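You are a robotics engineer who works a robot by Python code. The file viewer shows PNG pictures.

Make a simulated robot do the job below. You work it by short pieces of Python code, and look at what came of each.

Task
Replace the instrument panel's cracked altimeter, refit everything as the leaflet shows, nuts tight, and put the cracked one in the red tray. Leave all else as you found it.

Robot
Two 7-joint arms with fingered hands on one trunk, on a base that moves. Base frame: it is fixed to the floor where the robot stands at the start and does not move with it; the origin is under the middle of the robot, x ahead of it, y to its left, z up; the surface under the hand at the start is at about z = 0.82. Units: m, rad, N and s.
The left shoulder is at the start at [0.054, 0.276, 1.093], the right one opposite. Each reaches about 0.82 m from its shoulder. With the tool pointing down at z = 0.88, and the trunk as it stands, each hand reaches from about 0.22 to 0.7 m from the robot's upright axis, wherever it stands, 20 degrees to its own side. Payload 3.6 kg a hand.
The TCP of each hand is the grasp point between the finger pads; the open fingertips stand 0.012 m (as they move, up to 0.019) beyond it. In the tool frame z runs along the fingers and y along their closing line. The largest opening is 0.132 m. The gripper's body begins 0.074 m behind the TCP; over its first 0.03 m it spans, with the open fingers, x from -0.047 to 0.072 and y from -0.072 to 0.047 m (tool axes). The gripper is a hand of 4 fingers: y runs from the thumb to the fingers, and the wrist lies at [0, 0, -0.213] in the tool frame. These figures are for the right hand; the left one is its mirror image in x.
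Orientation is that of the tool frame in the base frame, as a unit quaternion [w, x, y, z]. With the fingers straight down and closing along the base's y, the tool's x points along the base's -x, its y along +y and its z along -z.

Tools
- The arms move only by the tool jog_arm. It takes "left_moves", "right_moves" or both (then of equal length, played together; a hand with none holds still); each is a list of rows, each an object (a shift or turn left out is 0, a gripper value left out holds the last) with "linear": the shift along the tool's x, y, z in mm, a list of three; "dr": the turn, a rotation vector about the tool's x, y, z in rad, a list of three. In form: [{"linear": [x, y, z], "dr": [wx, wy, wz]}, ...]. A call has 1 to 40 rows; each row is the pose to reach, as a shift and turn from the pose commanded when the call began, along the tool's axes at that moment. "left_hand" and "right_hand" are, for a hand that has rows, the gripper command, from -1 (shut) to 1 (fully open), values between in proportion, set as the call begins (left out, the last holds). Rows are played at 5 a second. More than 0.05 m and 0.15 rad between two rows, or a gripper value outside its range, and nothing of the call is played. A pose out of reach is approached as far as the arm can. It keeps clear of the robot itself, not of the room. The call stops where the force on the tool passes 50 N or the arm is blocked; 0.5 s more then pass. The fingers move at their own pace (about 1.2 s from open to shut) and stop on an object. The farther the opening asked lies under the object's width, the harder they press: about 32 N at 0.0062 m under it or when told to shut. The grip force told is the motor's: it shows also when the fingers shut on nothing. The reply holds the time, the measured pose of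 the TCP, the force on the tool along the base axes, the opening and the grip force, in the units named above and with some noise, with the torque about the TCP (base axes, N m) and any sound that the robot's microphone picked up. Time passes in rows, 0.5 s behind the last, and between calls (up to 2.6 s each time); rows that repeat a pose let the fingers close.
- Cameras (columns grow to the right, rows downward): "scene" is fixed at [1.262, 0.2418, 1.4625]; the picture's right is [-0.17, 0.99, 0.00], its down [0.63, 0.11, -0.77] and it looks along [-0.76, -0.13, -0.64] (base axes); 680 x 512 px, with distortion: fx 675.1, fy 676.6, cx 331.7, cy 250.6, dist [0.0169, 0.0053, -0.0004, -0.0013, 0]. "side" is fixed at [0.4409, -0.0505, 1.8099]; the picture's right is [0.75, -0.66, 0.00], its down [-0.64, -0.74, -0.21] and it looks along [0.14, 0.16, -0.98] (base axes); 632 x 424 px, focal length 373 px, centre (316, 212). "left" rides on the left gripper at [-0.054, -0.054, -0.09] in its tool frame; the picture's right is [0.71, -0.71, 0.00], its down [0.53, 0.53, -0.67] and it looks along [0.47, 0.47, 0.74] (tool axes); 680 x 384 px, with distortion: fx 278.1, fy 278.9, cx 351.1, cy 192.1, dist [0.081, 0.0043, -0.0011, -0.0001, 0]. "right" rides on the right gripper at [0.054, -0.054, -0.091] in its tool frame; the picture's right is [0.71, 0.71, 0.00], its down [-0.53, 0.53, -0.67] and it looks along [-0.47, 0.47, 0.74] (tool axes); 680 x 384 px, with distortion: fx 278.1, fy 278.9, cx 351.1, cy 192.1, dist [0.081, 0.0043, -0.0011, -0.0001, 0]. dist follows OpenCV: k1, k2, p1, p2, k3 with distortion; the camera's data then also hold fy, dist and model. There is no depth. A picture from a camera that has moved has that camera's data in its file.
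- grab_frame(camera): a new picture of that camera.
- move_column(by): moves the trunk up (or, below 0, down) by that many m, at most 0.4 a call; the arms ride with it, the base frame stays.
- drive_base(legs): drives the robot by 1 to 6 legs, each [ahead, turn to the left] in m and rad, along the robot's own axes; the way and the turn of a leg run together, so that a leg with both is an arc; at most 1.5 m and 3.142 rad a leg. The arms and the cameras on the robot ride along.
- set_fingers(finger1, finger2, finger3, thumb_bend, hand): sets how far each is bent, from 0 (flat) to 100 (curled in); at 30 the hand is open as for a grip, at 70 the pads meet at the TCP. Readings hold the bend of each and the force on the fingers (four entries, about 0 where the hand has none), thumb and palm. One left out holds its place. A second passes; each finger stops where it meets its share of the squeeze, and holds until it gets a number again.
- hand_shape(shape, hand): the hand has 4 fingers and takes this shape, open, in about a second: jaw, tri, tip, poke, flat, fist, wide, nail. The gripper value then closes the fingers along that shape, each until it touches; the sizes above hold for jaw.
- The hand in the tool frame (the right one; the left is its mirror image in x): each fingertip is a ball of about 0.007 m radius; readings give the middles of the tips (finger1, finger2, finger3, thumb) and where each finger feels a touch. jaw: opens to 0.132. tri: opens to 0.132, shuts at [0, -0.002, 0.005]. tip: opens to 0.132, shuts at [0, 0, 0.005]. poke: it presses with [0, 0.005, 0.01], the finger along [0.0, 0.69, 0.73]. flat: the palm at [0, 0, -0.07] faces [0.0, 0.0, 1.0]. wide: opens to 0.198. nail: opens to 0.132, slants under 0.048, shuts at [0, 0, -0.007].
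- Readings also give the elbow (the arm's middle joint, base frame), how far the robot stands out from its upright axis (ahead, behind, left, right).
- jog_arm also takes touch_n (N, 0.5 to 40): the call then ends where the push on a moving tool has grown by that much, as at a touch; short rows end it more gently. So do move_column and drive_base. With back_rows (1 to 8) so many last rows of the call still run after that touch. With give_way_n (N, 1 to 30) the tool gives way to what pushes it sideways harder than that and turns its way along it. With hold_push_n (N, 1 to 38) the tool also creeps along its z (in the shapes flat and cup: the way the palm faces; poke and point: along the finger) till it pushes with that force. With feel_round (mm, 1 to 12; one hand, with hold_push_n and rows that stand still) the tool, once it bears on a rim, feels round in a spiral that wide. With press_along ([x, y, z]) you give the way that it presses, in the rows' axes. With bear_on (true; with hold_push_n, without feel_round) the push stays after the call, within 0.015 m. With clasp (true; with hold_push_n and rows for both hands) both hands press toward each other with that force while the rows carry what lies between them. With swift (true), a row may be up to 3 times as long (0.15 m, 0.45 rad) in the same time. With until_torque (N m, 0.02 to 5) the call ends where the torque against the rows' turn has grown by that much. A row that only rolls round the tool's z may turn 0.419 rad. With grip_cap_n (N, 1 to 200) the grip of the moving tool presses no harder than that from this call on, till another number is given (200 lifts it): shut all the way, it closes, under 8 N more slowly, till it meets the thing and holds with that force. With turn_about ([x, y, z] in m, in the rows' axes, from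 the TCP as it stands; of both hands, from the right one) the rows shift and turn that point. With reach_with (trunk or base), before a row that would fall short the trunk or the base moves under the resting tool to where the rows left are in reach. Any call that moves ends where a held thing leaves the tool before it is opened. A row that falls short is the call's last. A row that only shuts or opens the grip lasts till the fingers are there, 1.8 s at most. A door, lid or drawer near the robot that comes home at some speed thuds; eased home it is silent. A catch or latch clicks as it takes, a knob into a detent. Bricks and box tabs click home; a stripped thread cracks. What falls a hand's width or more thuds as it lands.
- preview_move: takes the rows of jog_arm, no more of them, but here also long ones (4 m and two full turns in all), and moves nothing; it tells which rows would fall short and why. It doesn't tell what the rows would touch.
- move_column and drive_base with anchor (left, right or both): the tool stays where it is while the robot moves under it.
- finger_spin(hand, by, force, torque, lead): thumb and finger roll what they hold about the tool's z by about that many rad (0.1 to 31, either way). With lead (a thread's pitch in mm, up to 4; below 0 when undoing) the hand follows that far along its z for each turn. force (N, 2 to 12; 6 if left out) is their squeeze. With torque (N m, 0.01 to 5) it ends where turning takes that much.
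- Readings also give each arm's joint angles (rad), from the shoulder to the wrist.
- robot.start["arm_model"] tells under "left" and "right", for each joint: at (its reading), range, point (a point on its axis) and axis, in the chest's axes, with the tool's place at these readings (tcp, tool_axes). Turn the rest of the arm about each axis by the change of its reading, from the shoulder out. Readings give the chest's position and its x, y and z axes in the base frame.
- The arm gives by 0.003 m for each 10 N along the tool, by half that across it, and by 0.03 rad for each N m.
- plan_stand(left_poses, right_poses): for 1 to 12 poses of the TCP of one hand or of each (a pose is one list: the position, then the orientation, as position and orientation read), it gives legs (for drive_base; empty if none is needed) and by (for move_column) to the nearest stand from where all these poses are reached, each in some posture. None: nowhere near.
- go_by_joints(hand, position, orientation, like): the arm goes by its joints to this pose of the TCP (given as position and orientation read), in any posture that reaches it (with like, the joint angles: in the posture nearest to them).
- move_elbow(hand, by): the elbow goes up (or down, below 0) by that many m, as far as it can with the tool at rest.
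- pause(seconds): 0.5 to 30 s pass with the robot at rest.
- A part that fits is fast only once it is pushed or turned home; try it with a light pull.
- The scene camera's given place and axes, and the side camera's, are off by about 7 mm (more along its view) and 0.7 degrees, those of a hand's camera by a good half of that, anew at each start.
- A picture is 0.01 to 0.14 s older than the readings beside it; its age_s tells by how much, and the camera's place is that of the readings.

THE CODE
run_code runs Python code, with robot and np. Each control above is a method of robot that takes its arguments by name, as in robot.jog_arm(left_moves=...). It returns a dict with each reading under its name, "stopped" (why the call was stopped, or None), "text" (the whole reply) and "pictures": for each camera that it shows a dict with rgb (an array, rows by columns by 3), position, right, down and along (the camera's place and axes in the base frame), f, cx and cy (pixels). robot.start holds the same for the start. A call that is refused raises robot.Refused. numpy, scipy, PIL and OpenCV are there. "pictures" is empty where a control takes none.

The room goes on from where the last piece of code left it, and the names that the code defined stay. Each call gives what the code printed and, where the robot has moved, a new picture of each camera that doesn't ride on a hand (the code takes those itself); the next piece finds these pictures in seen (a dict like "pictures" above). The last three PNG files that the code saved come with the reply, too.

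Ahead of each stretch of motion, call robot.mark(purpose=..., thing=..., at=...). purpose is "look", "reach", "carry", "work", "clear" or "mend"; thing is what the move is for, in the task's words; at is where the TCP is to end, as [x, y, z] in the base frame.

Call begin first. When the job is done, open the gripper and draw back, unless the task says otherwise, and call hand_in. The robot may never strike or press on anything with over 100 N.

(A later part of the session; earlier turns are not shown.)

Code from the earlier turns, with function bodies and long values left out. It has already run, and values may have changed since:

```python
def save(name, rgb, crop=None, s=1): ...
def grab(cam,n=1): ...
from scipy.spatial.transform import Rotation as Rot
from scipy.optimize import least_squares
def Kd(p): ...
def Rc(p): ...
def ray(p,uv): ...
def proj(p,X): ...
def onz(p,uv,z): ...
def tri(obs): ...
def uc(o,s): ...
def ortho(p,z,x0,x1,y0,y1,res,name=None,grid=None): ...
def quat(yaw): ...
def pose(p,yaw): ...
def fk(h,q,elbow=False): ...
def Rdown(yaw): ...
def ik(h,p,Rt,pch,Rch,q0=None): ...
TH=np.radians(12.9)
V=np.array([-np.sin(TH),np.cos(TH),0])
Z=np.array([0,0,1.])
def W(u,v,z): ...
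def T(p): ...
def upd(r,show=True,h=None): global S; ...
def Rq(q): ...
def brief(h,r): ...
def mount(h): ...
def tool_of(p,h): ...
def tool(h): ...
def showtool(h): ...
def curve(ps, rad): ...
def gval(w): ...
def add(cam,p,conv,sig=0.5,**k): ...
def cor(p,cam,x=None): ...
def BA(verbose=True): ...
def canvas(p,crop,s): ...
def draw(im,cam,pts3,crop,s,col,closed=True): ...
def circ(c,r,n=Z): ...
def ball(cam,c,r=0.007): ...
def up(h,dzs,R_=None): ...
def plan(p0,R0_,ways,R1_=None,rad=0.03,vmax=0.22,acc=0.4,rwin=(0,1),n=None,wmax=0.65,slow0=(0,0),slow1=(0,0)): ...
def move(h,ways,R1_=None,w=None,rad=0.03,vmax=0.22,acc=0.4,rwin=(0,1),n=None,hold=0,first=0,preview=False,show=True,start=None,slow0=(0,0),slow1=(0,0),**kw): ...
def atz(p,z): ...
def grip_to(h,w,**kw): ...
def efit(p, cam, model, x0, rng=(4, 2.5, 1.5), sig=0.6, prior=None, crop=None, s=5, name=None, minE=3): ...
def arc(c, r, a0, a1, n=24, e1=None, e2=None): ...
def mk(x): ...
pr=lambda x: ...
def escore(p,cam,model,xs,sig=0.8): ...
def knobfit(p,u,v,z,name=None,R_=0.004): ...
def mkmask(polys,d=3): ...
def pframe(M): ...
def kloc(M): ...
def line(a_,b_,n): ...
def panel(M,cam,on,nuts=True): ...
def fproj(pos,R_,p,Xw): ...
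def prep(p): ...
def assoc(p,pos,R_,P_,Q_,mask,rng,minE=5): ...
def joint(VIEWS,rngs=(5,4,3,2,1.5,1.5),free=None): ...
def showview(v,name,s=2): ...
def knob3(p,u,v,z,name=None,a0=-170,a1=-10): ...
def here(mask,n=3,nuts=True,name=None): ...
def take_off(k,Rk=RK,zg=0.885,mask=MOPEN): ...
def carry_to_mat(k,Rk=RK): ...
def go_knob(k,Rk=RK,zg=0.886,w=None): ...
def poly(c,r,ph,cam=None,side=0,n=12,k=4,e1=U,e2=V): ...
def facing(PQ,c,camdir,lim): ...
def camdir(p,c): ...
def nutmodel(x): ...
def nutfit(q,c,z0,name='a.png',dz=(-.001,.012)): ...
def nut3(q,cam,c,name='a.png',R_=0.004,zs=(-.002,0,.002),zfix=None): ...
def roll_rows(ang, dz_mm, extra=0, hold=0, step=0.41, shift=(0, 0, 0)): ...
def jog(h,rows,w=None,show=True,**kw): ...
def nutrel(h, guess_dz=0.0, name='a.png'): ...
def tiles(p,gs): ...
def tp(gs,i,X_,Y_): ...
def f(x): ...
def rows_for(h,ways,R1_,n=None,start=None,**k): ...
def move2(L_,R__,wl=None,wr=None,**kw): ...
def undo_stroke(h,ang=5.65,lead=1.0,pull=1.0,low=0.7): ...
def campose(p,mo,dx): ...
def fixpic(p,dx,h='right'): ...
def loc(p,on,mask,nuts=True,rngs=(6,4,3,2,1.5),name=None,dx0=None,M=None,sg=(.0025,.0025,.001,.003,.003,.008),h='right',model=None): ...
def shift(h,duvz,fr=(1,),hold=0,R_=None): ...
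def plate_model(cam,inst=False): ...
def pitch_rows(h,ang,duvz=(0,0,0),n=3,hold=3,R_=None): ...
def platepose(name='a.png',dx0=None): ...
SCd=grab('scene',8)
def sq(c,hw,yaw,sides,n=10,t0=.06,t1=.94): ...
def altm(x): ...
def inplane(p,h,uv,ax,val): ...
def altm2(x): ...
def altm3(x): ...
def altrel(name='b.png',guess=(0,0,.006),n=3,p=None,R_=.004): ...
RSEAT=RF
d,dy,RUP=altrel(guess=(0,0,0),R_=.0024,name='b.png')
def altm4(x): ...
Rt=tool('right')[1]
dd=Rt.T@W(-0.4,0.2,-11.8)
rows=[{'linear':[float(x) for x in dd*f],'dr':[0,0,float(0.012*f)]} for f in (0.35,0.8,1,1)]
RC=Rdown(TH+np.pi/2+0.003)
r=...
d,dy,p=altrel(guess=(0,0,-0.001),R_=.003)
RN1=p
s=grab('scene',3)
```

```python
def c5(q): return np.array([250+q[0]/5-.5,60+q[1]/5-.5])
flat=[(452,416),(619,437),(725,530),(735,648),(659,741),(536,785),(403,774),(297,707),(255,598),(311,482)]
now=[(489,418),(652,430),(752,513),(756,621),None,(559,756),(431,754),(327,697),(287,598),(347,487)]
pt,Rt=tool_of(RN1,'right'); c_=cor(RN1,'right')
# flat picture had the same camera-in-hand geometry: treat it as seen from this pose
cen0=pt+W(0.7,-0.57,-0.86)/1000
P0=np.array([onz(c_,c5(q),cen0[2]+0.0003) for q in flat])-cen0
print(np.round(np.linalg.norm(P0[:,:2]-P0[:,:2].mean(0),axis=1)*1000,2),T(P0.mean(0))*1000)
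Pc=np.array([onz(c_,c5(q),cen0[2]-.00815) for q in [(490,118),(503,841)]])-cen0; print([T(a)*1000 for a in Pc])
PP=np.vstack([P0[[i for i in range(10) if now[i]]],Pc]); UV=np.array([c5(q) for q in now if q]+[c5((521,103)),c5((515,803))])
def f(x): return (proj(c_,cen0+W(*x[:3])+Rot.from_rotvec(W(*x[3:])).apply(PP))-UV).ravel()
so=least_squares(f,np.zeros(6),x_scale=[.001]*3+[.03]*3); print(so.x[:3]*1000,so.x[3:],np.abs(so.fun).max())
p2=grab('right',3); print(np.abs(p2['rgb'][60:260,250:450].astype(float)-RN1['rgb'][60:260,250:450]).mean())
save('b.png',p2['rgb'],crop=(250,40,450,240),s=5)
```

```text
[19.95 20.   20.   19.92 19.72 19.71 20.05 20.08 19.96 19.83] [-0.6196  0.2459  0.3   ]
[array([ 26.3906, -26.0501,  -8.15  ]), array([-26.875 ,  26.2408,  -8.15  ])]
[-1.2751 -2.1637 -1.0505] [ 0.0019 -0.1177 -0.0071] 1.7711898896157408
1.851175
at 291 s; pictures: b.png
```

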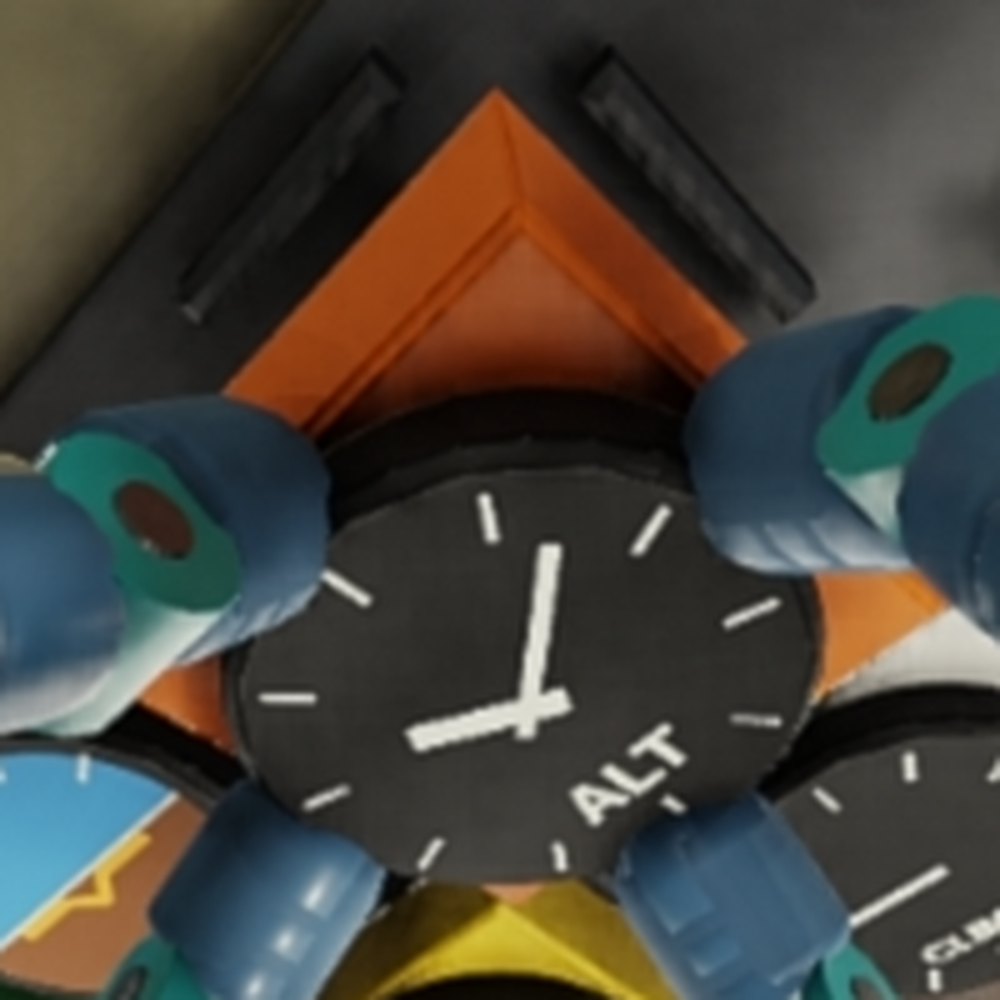

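```python
def gam(im,g=0.55): return (255*(im/255.)**g).astype(np.uint8)
p2=grab('right',6)
save('a.png',gam(p2['rgb']),crop=(270,35,430,125),s=8)
save('b.png',gam(RUP['rgb']),crop=(270,35,430,125),s=8)
s=grab('scene',4)
save('c.png',np.vstack([gam(s['rgb'][210:310,240:440],.7),gam(SCd['rgb'][210:310,240:440],.7)]),s=5,crop=(0,0,200,200))
```

```text
at 291 s; pictures: a.png, b.png, c.png
```

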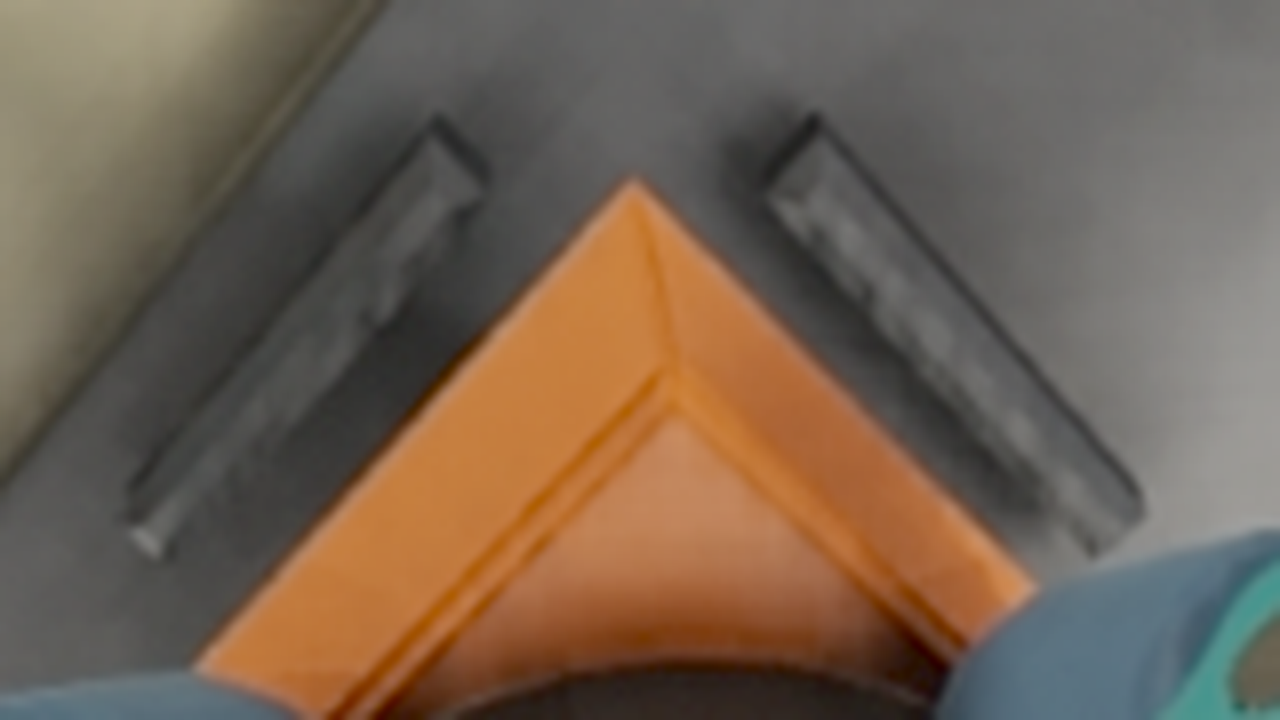

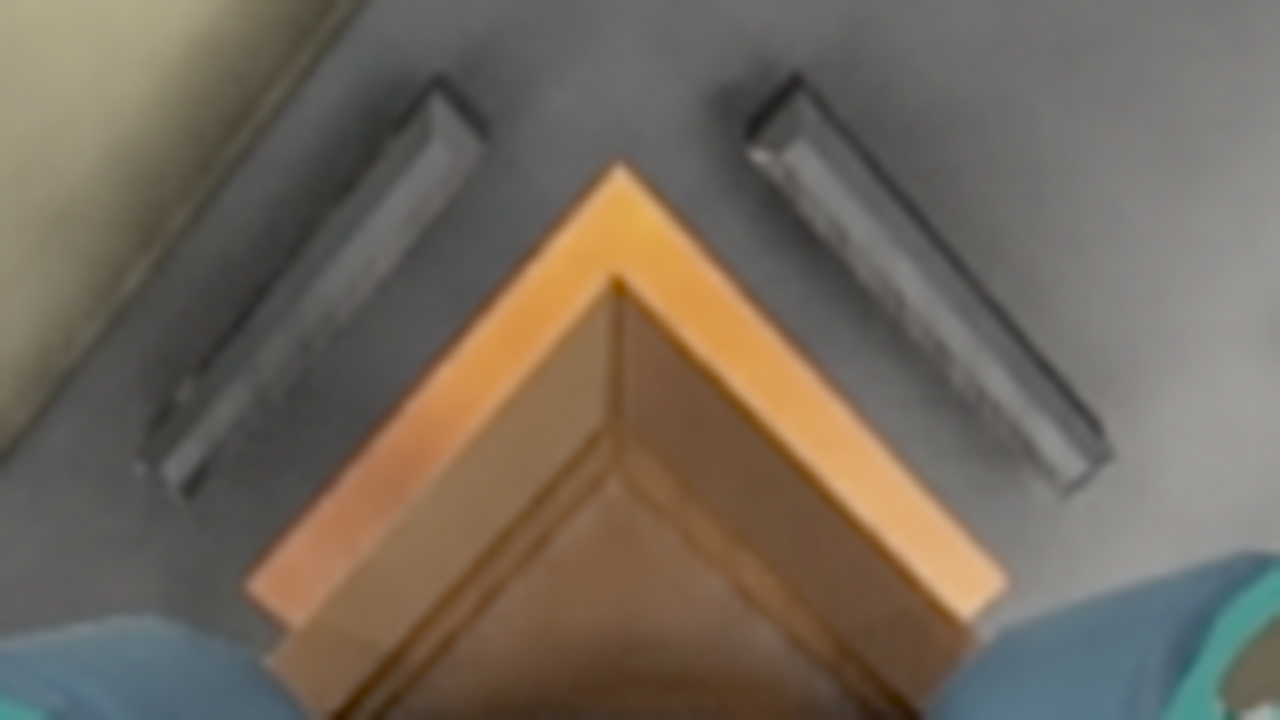

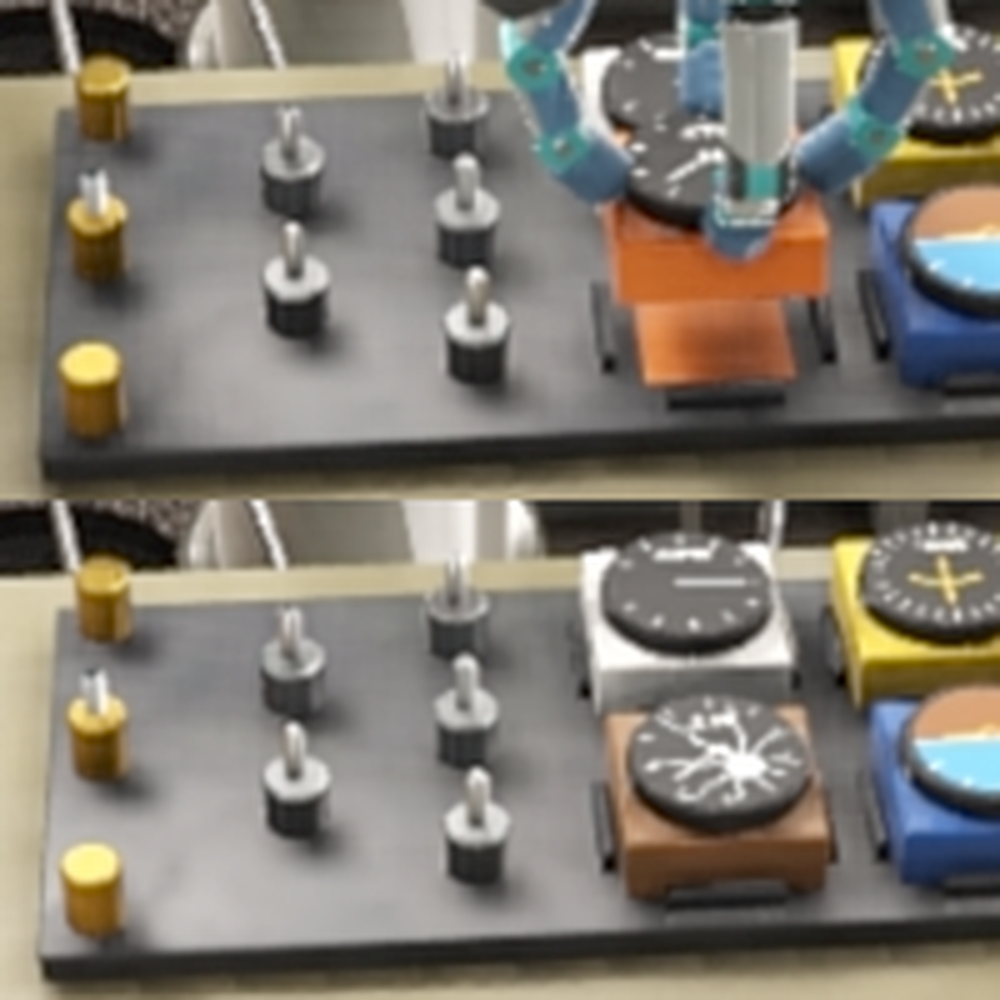

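```python
def c8(q): return np.array([270+q[0]/8-.5,35+q[1]/8-.5])
cu=cor(RUP,'right'); cn=cor(p2,'right')
for z in (0.843,0.844,0.845):
    a=[T(onz(cu,c8(q),z)) for q in [(619,160),(243,588),(1011,580)]]
    print(z,'pad',np.round(np.array(a)[:,:2]*1000,1).tolist(),'centre',((a[1]+a[2])/2)[:2]*1000)
    for cc,qs in ((cu,[(438,74),(143,440),(797,72),(1108,436)]),(cn,[(437,113),(128,493),(817,112),(1143,492)])):
        b=np.array([T(onz(cc,c8(q),z)) for q in qs])*1000; print('   walls',np.round(b[:,:2],1).tolist(),'v',(b[0,1]+b[1,1])/2,'u',(b[2,0]+b[3,0])/2)
pt,Rt=tool_of(p2,'right'); print(T(pt))
def altm6(x):
    c=W(*x[:3]); Rr=Rot.from_rotvec(W(*x[3:6])); hw,dh,rb,H=.0271,.00815,.0246,x[6]; o=np.zeros(3); cb=o-Z*dh; cz=o-Z*H
    m=sq(cb,hw,0,[0],8,.03,.27)+sq(cb,hw,0,[3],8,.73,.97)+sq(cb,hw,0,[1],4,.12,.25)+sq(cb,hw,0,[2],8,.73,.9)+[arc(cb+Z*.0003,rb,-80,-10,14),arc(o,rb-.0005,120,150,8),arc(o,rb-.0005,35,75,8),arc(o,rb-.0005,195,230,8)]
    m+=[line(W(hw,-hw,-dh-.002),W(hw,-hw,-.022),8)]
    return [(c+Rr.apply(a),c+Rr.apply(b)) for a,b in m]
x0=np.r_[T(pt)+np.array([-.6,-2.7,-1.9])/1000,0,-.118,0.01,.028]
x,e=efit(p2,'right',altm6,x0,rng=(2,1.5,1.2),name='b.png',crop=(250,40,450,240),s=5,prior=lambda x:[(x[6]-.028)*1000]); print((x[:3]-T(pt))*1000,x[3:],e)
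def f(x): return (proj(c_,cen0+W(*x[:3])+Rot.from_rotvec(W(*x[3:])).apply(PP))-UV).ravel()
so=least_squares(f,np.zeros(6),x_scale=[.001]*3+[.03]*3,loss='cauchy',f_scale=.3); print(so.x[:3]*1000,so.x[3:],np.round(so.fun,1))
```

```text
0.843 pad [[603.4, 40.0], [603.0, 81.2], [562.3, 39.7]] centre [582.6127  60.4694]
   walls [[615.1, 44.7], [614.8, 77.5], [598.8, 28.2], [565.7, 28.1]] v 61.123934335114384 u 582.2537764333499
   walls [[614.5, 44.9], [614.0, 77.7], [598.1, 28.4], [564.8, 28.3]] v 61.32207845554801 u 581.4322239587138
0.844 pad [[603.6, 39.8], [603.2, 80.8], [562.7, 39.5]] centre [582.9303  60.1325]
   walls [[615.3, 44.5], [614.9, 77.1], [599.0, 28.1], [566.1, 27.9]] v 60.782953053458975 u 582.5735388091556
   walls [[614.6, 44.6], [614.2, 77.3], [598.3, 28.2], [565.2, 28.1]] v 60.95773862136109 u 581.7786387576791
0.845 pad [[603.8, 39.6], [603.3, 80.3], [563.2, 39.3]] centre [583.2478  59.7956]
   walls [[615.4, 44.3], [615.0, 76.6], [599.2, 27.9], [566.6, 27.8]] v 60.441971771803566 u 582.8933011849614
   walls [[614.8, 44.4], [614.3, 76.8], [598.6, 28.1], [565.7, 28.0]] v 60.59339878717423 u 582.1250535566442
[0.5819 0.0598 0.9065]
[-0.2178 -2.9648 -0.7718] [-0.0122 -0.1387 -0.0038  0.028 ] 0.2542683577101116
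[-1.9953 -1.4436 -2.1928] [ 0.005  -0.1138 -0.0075] [-0.  -0.   0.1  0.1 -0.1 -0.1  0.  -0.1  0.   0.1 -0.3 -0.1 -0.   0.1  0.1  0.  -0.1 -0.1  0.1  3.4  0.2 -0. ]
at 291 s; pictures: b.png
```

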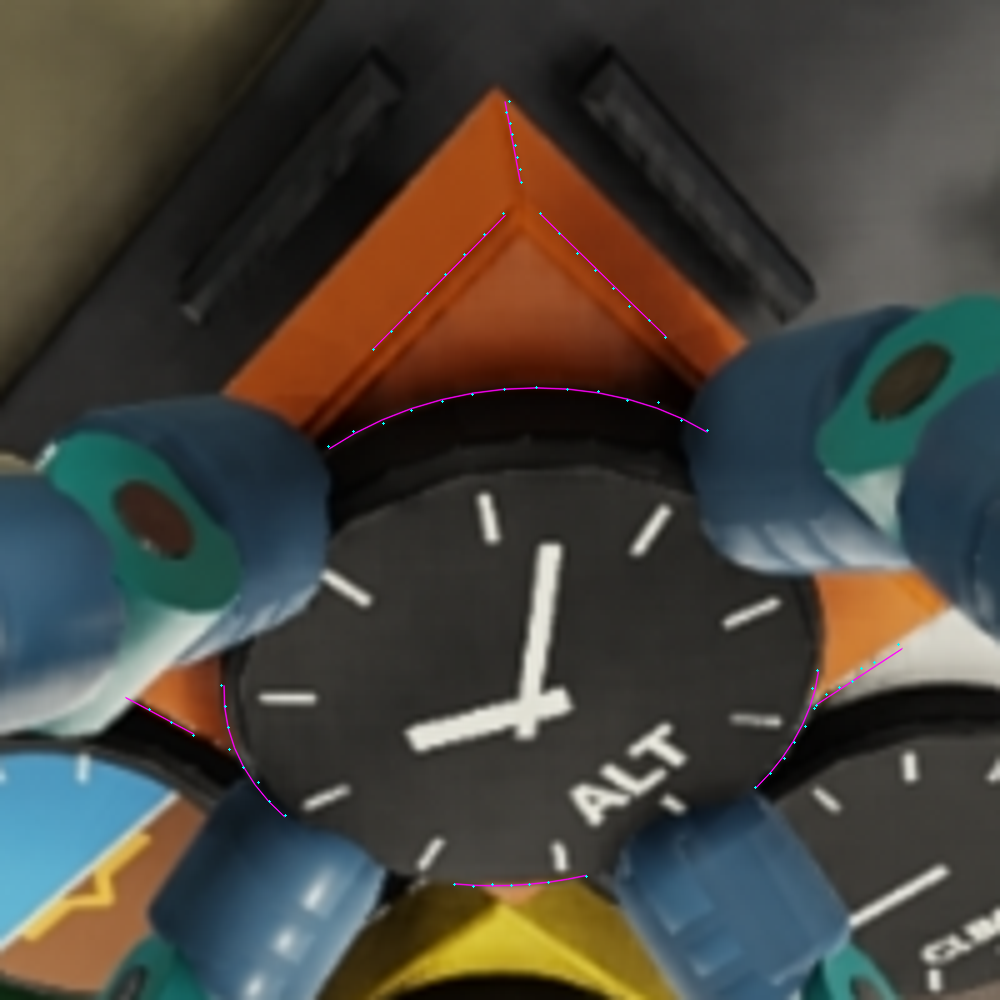

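```python
rows=pitch_rows('right',0.12,(1.1,3.4,-24.5),n=5,hold=1)
# level and centre first, while still high
Rt=tool('right')[1]; rv=Rt.T@(V*0.12)
rows=[{'linear':[float(x) for x in Rt.T@W(1.1*a,3.4*a,-24.5*b)],'dr':[float(x) for x in rv*a]} for a,b in ((.3,.1),(.7,.3),(1,.58),(1,.85),(1,1),(1,1))]
r=jog('right',rows)
print(r['right_fingertips'],r.get('right_touch'))
p2=grab('right',4); pt,Rt=tool_of(p2,'right'); print(T(pt))
x0=np.r_[T(pt)+np.array([-1,-2.5,-1.9])/1000,0,0,0.005,.028]
x,e=efit(p2,'right',altm6,x0,rng=(3,2,1.5,1.2),name='b.png',crop=(250,40,450,240),s=5,prior=lambda x:[(x[6]-.028)*1000]); print(x[:3]*1000,(x[:3]-T(pt))*1000,x[3:],e)
save('a.png',gam(p2['rgb']),crop=(230,30,470,270),s=5)
s=grab('scene',3); save('c.png',gam(s['rgb'],.7),crop=(320,210,450,310),s=8)
```

```text
t=292.5 stop=None uvz=[0.5845 0.0631 0.8804] rot=[0.068 0.108 1.569] F=[-0.5, -0.1, -0.1] M=[0.02, 0.0, 0.02] w=0.0458 gf=32.3 ff=[26.7, 29.4, 24.5, 0.1, 26.9, 0.0] ["right joints allow a turn about the tool's z of: [4.712, -1.222]"]
   q7 -1.726 meanF None
[[0.0304, -0.0004, 0.0047], [0.0004, 0.0262, 0.004], [-0.0239, -0.0001, 0.0042], [-0.0006, -0.0244, 0.0029]] [[0.0298, 0.0019, 0.0115], [0.0019, 0.024, 0.0084], [-0.0237, -0.0005, 0.0112], [0.0003, -0.0266, 0.0096]]
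[0.5838 0.0648 0.8799]
[581.4212  62.3662 876.7214] [-2.3503 -2.4018 -3.1335] [ 0.0342 -0.0025  0.0054  0.028 ] 0.25410352661989405
at 293 s; pictures: scene, side, b.png, a.png, c.png
```

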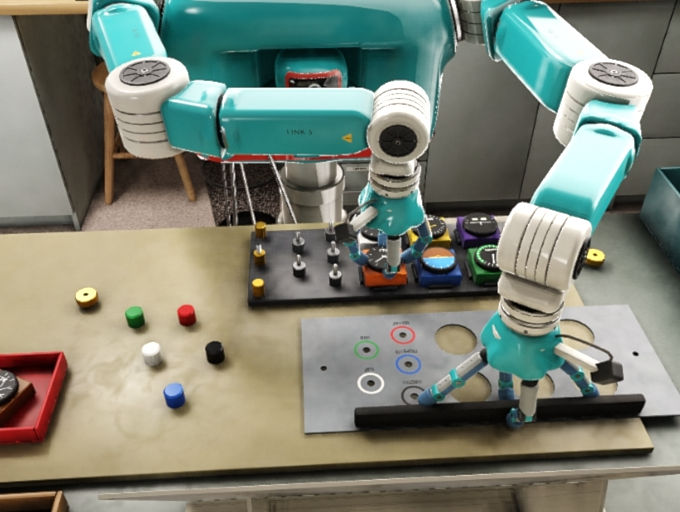

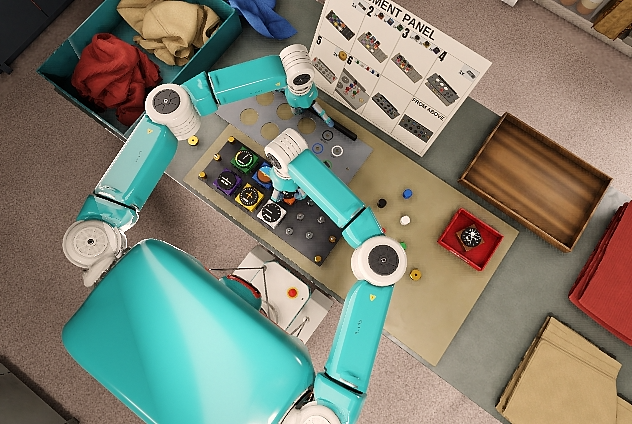

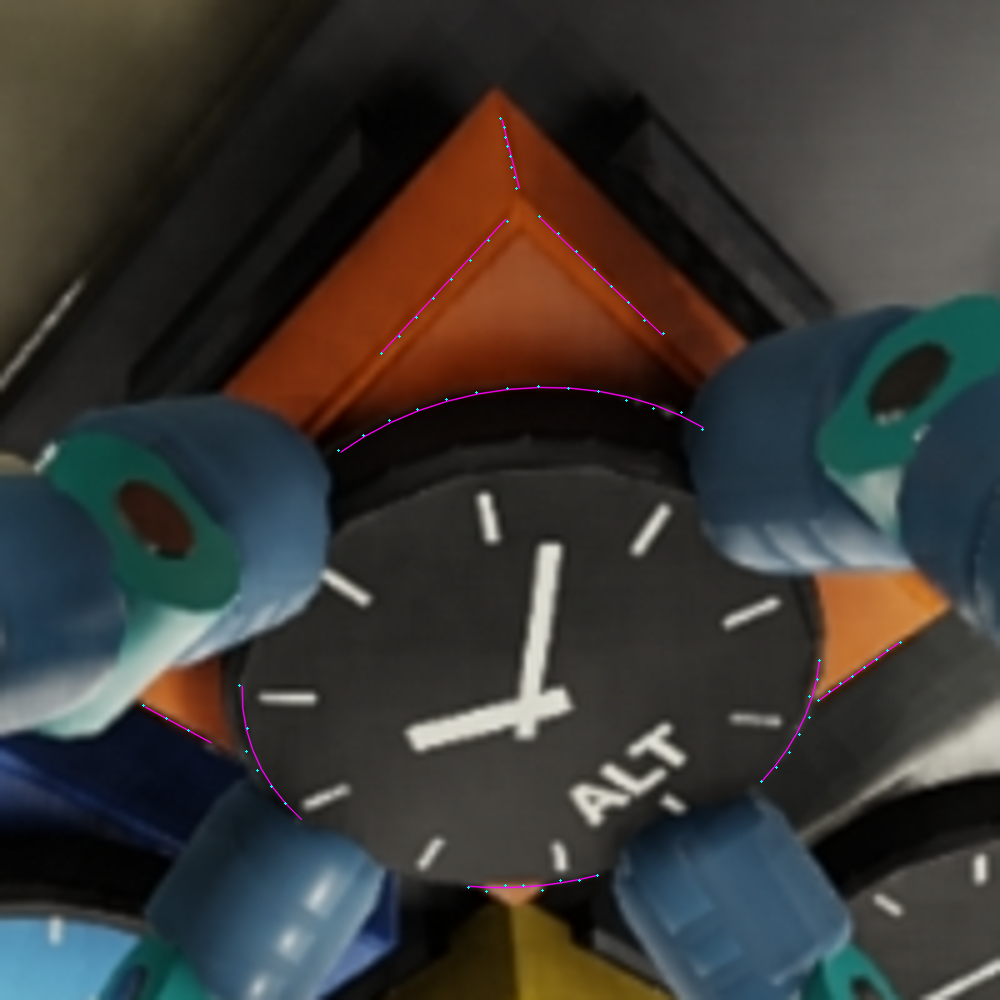

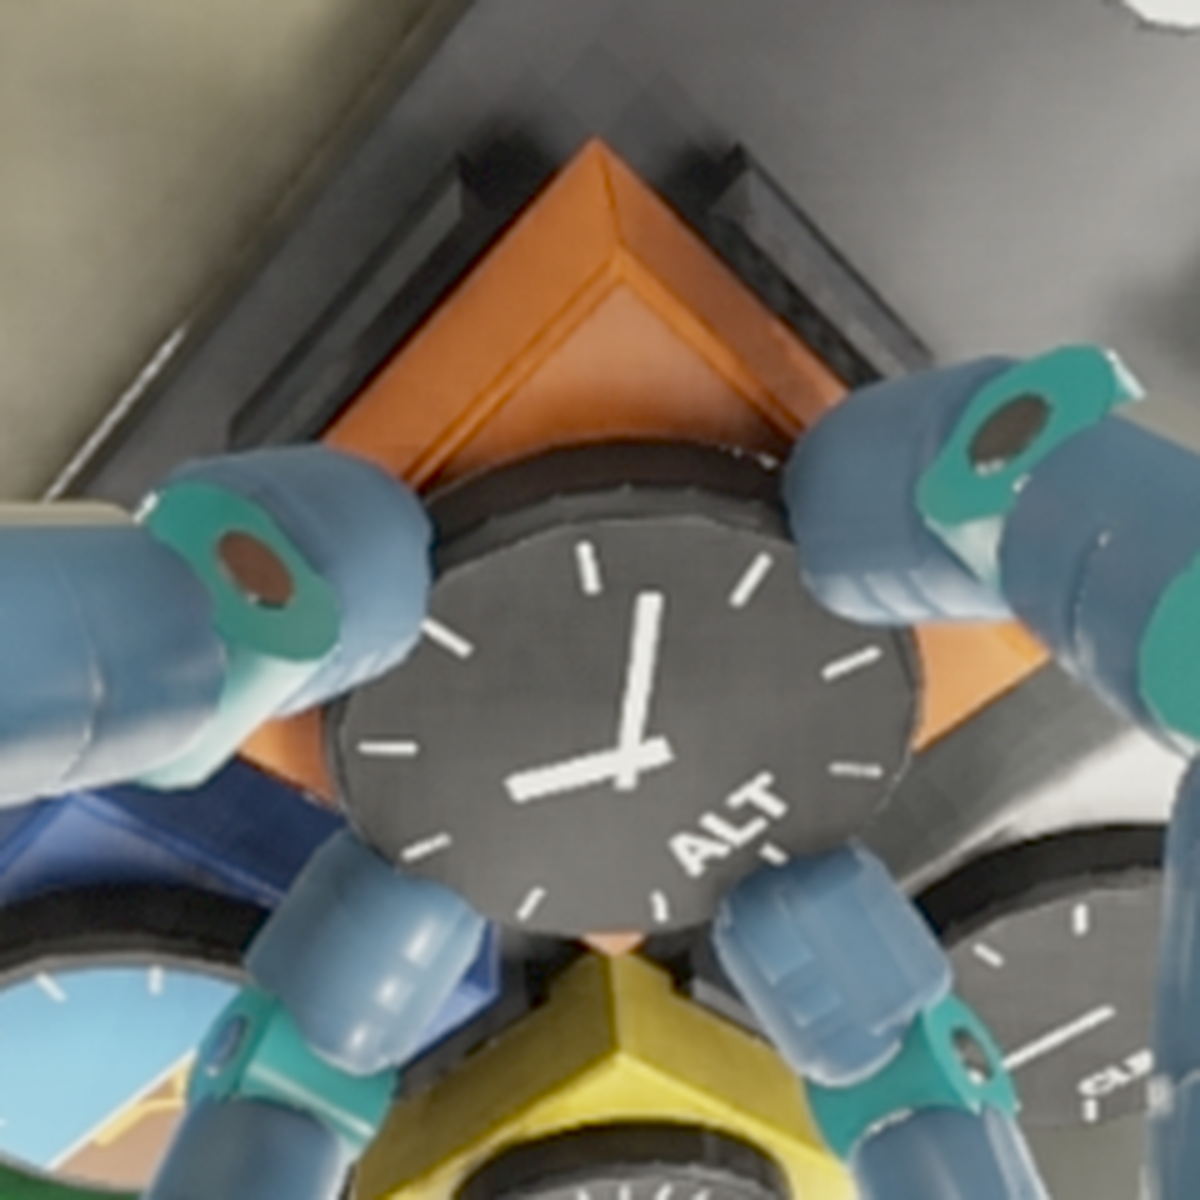

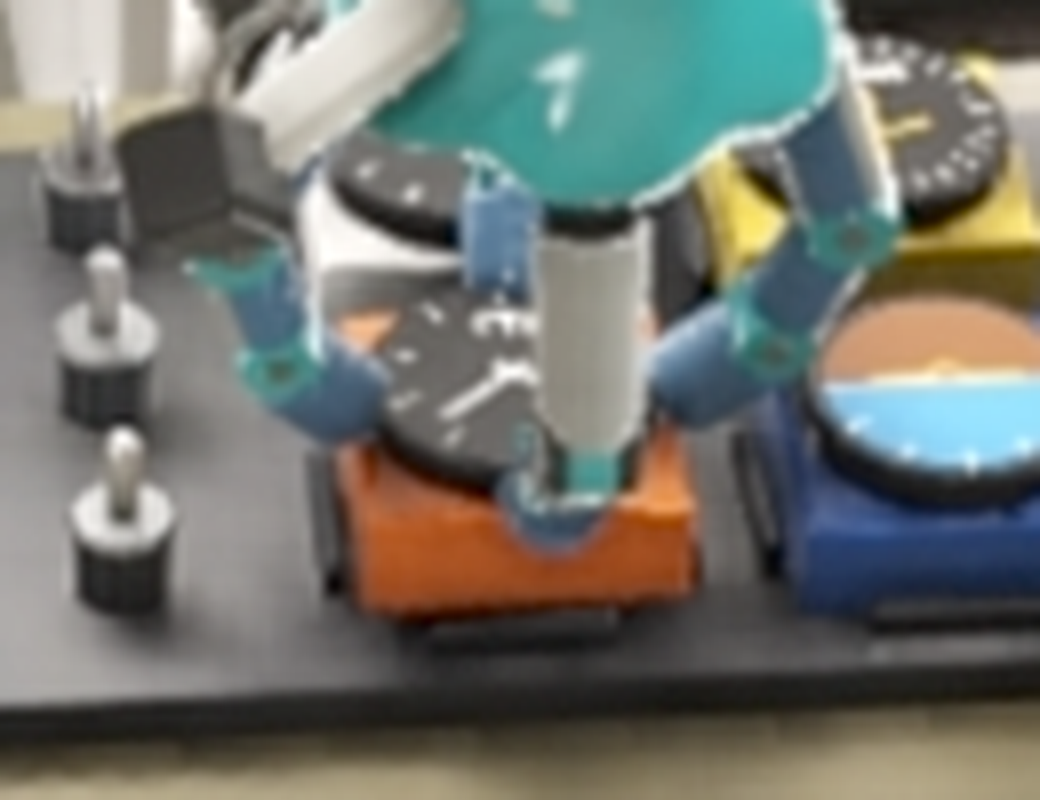

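```python
def c5b(q): return np.array([230+q[0]/5-.5,30+q[1]/5-.5])
cn=cor(p2,'right')
b=np.array([T(onz(cn,c5b(q),0.844)) for q in [(458,153),(226,420),(737,143)]])*1000; print(b)
for z in (0.847,0.849,0.850,0.851):
    print(z,[np.round(T(onz(cn,c5b(q),z))[:2]*1000,1) for q in [(597,135),(322,440),(845,398)]])
cs_=cor(RSEAT,'right')
print('old: walls',[np.round(T(onz(cs_,c5(q),0.844))[:2]*1000,1) for q in [(345,85),(628,72)]])
for z in (0.846,0.847,0.848): print(z,np.round(T(onz(cs_,c5((490,42)),z))[:2]*1000,1))
save('a.png',gam(RSEAT['rgb']),crop=(230,30,470,270),s=5)
```

```text
[[614.5887  45.5319 844.    ]
 [614.9189  77.6681 844.    ]
 [598.724   29.646  844.    ]]
0.847 [array([608.4,  36.3]), array([608.4,  71.9]), array([576. ,  36.8])]
0.849 [array([609. ,  35.8]), array([609. ,  70.8]), array([577.2,  36.4])]
0.85 [array([609.4,  35.6]), array([609.3,  70.3]), array([577.8,  36.2])]
0.851 [array([609.7,  35.4]), array([609.7,  69.8]), array([578.4,  35.9])]
old: walls [array([615. ,  45.6]), array([599.2,  28.5])]
0.846 [609.3  34.3]
0.847 [609.5  34.1]
0.848 [609.7  33.8]
at 293 s; pictures: a.png
```

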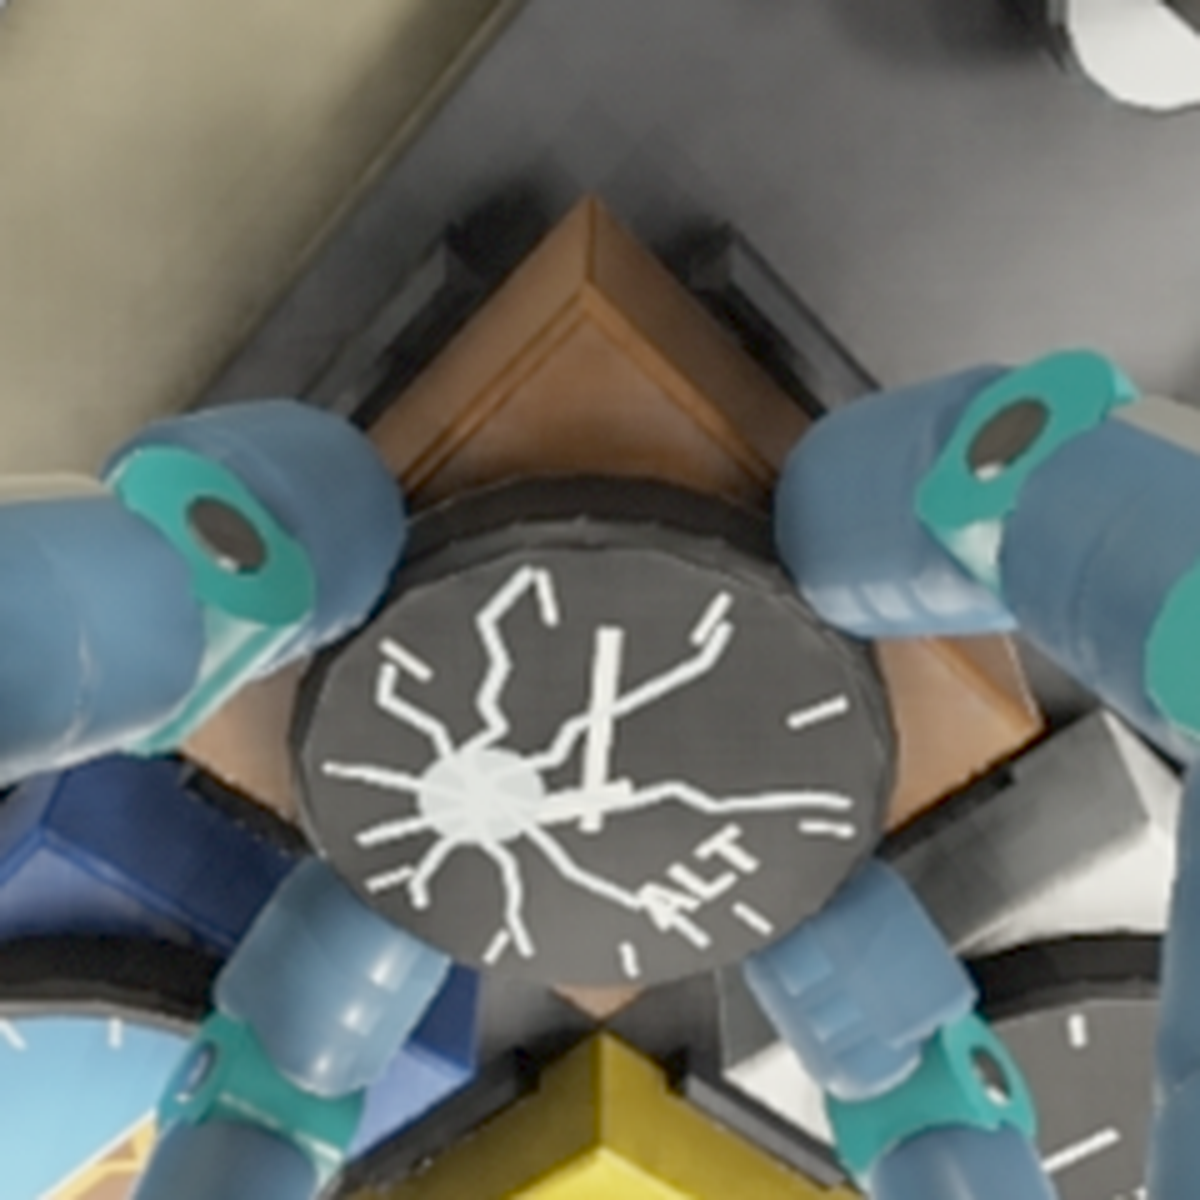

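```python
r=jog('right',shift('right',(0.15,-0.3,-10),fr=(.15,.3,.45,.6,.75,.9,1)),touch_n=3.0)
print(r['right_fingertips'],r.get('right_touch'))
p2=grab('right',4); pt,Rt=tool_of(p2,'right'); print(T(pt))
save('a.png',gam(p2['rgb']),crop=(230,30,470,270),s=5)
s=grab('scene',3); save('c.png',np.hstack([gam(s['rgb'][240:305,340:440],.7),gam(SCd['rgb'][240:305,340:440],.7)]),crop=(0,0,200,65),s=7)
```

```text
t=294.3 stop=stopped in row 7 (right hand): the force on the tool changed by as much as was asked; the commanded pose now lies on the row's line, as far along as the tool got uvz=[0.5842 0.063  0.875 ] rot=[0.066 0.108 1.569] F=[-0.1, -0.3, -0.2] M=[-0.04, 0.02, 0.01] w=0.0456 gf=32.0 ff=[26.7, 29.3, 24.3, 0.1, 26.6, 0.0] ["right joints allow a turn about the tool's z of: [4.712, -1.222]", "stopped in row 7 (right hand): the force on the tool changed by as much as was asked; the commanded pose now lies on the row's line, as far along as the tool got"]
   q7 -1.73 meanF None
[[0.0304, -0.0004, 0.0047], [0.0004, 0.0262, 0.004], [-0.0239, -0.0001, 0.0042], [-0.0006, -0.0244, 0.0029]] [[0.0307, 0.0018, 0.012], [0.0023, 0.0244, 0.0083], [-0.0238, -0.0005, 0.0109], [0.0003, -0.0272, 0.0101]]
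[0.5841 0.063  0.8752]
at 294 s; pictures: scene, side, a.png, c.png
```

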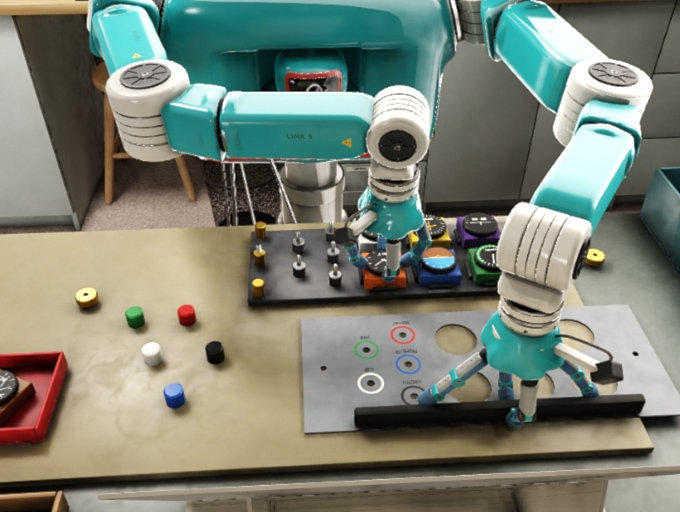

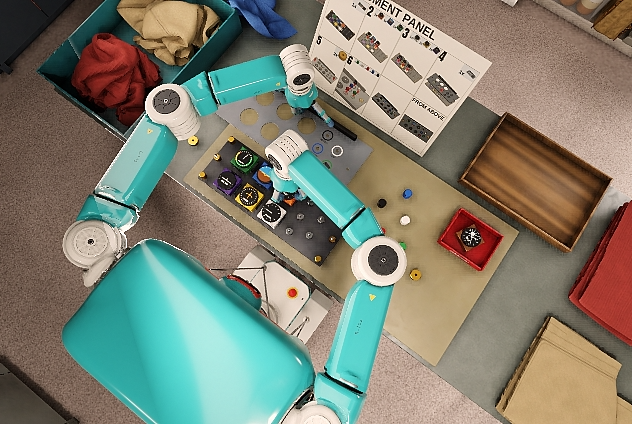

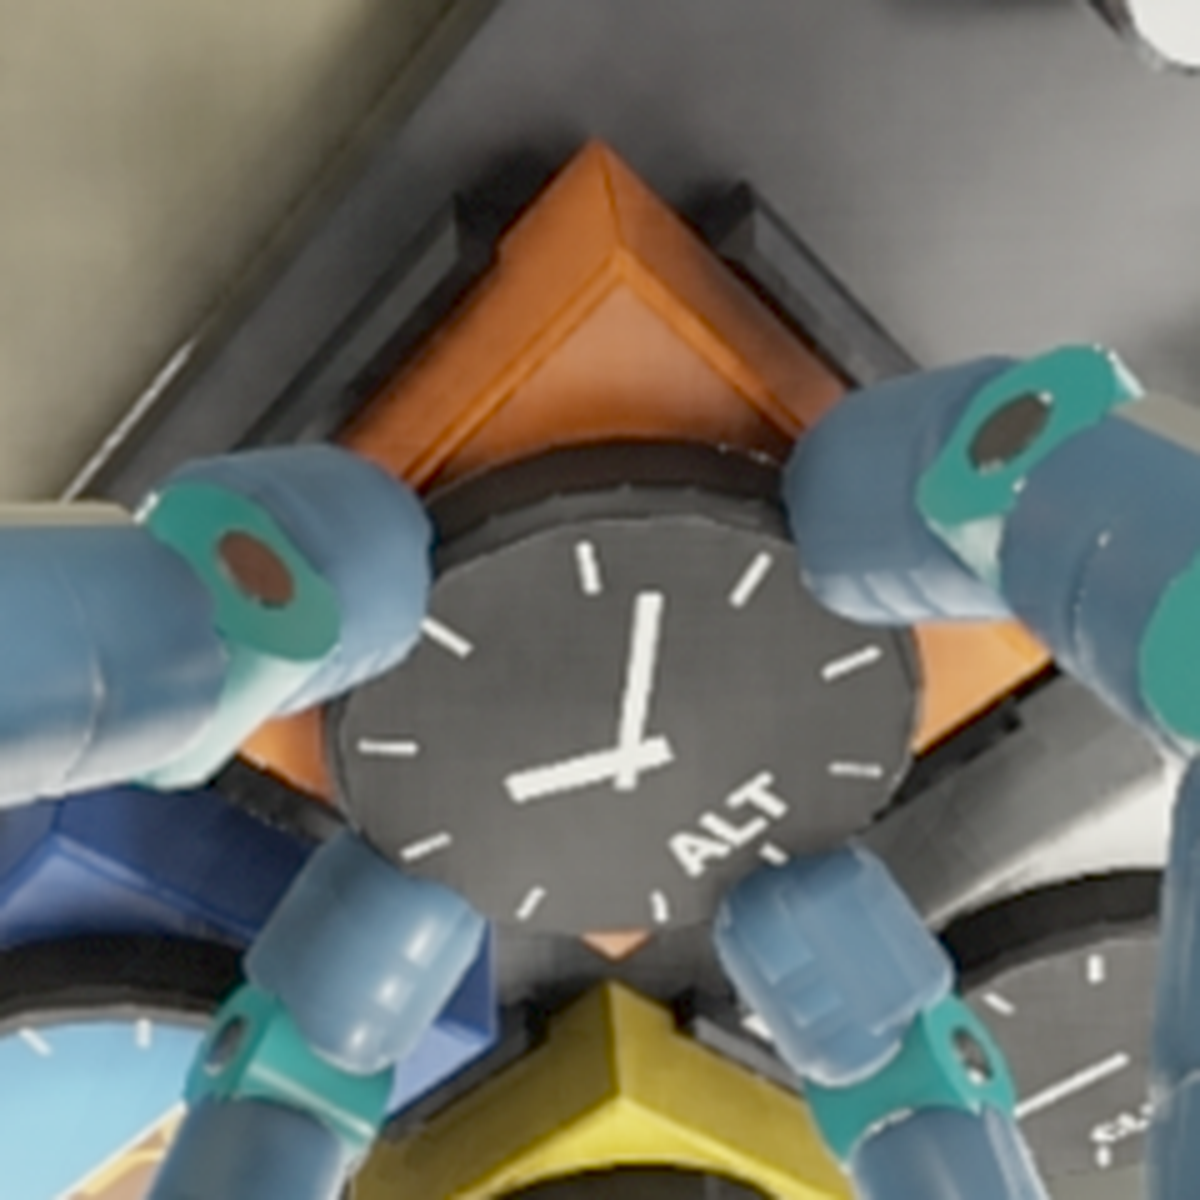

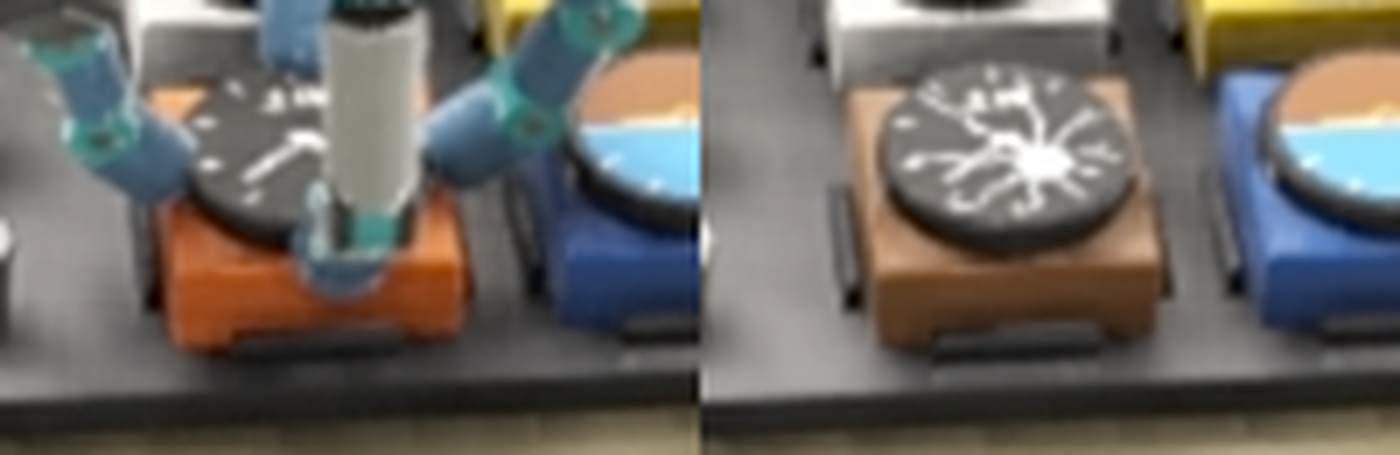

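```python
robot.mark(purpose='work',thing='press the new altimeter home',at=[float(x) for x in W(0.584,0.063,0.874)])
r=jog('right',up('right',[-1.0,-1.6,-1.6,-1.6,-1.6]))
print(r['right_fingertips'])
robot.mark(purpose='clear',thing='new altimeter',at=[float(x) for x in W(0.584,0.063,0.92)])
r=jog('right',up('right',[0.8,1.4,1.4]),w=0.056)
p2=grab('right',3); save('a.png',gam(p2['rgb']),crop=(230,30,470,270),s=4)
```

```text
t=295.4 stop=None uvz=[0.5843 0.063  0.8747] rot=[0.063 0.112 1.571] F=[0.9, -0.4, 3.9] M=[-0.13, 0.04, -0.02] w=0.0456 gf=32.4 ff=[27.3, 29.7, 24.4, 0.0, 26.2, 0.1] ["right joints allow a turn about the tool's z of: [4.712, -1.222]"]
   q7 -1.731 meanF [0.3, -0.51, 3.21]
[[0.0304, -0.0004, 0.0047], [0.0004, 0.0262, 0.004], [-0.0239, -0.0001, 0.0042], [-0.0003, -0.0261, 0.0035]]
t=297.2 stop=None uvz=[0.5845 0.0632 0.8747] rot=[0.066 0.113 1.571] F=[-0.6, -0.1, 0.6] M=[0.0, 0.01, -0.02] w=0.0565 gf=0.2 ff=[0.1, 0.0, 0.0, 0.1, 0.0, 0.1] ["right joints allow a turn about the tool's z of: [4.712, -1.222]"]
   q7 -1.731 meanF None
at 297 s; pictures: scene, side, a.png
```

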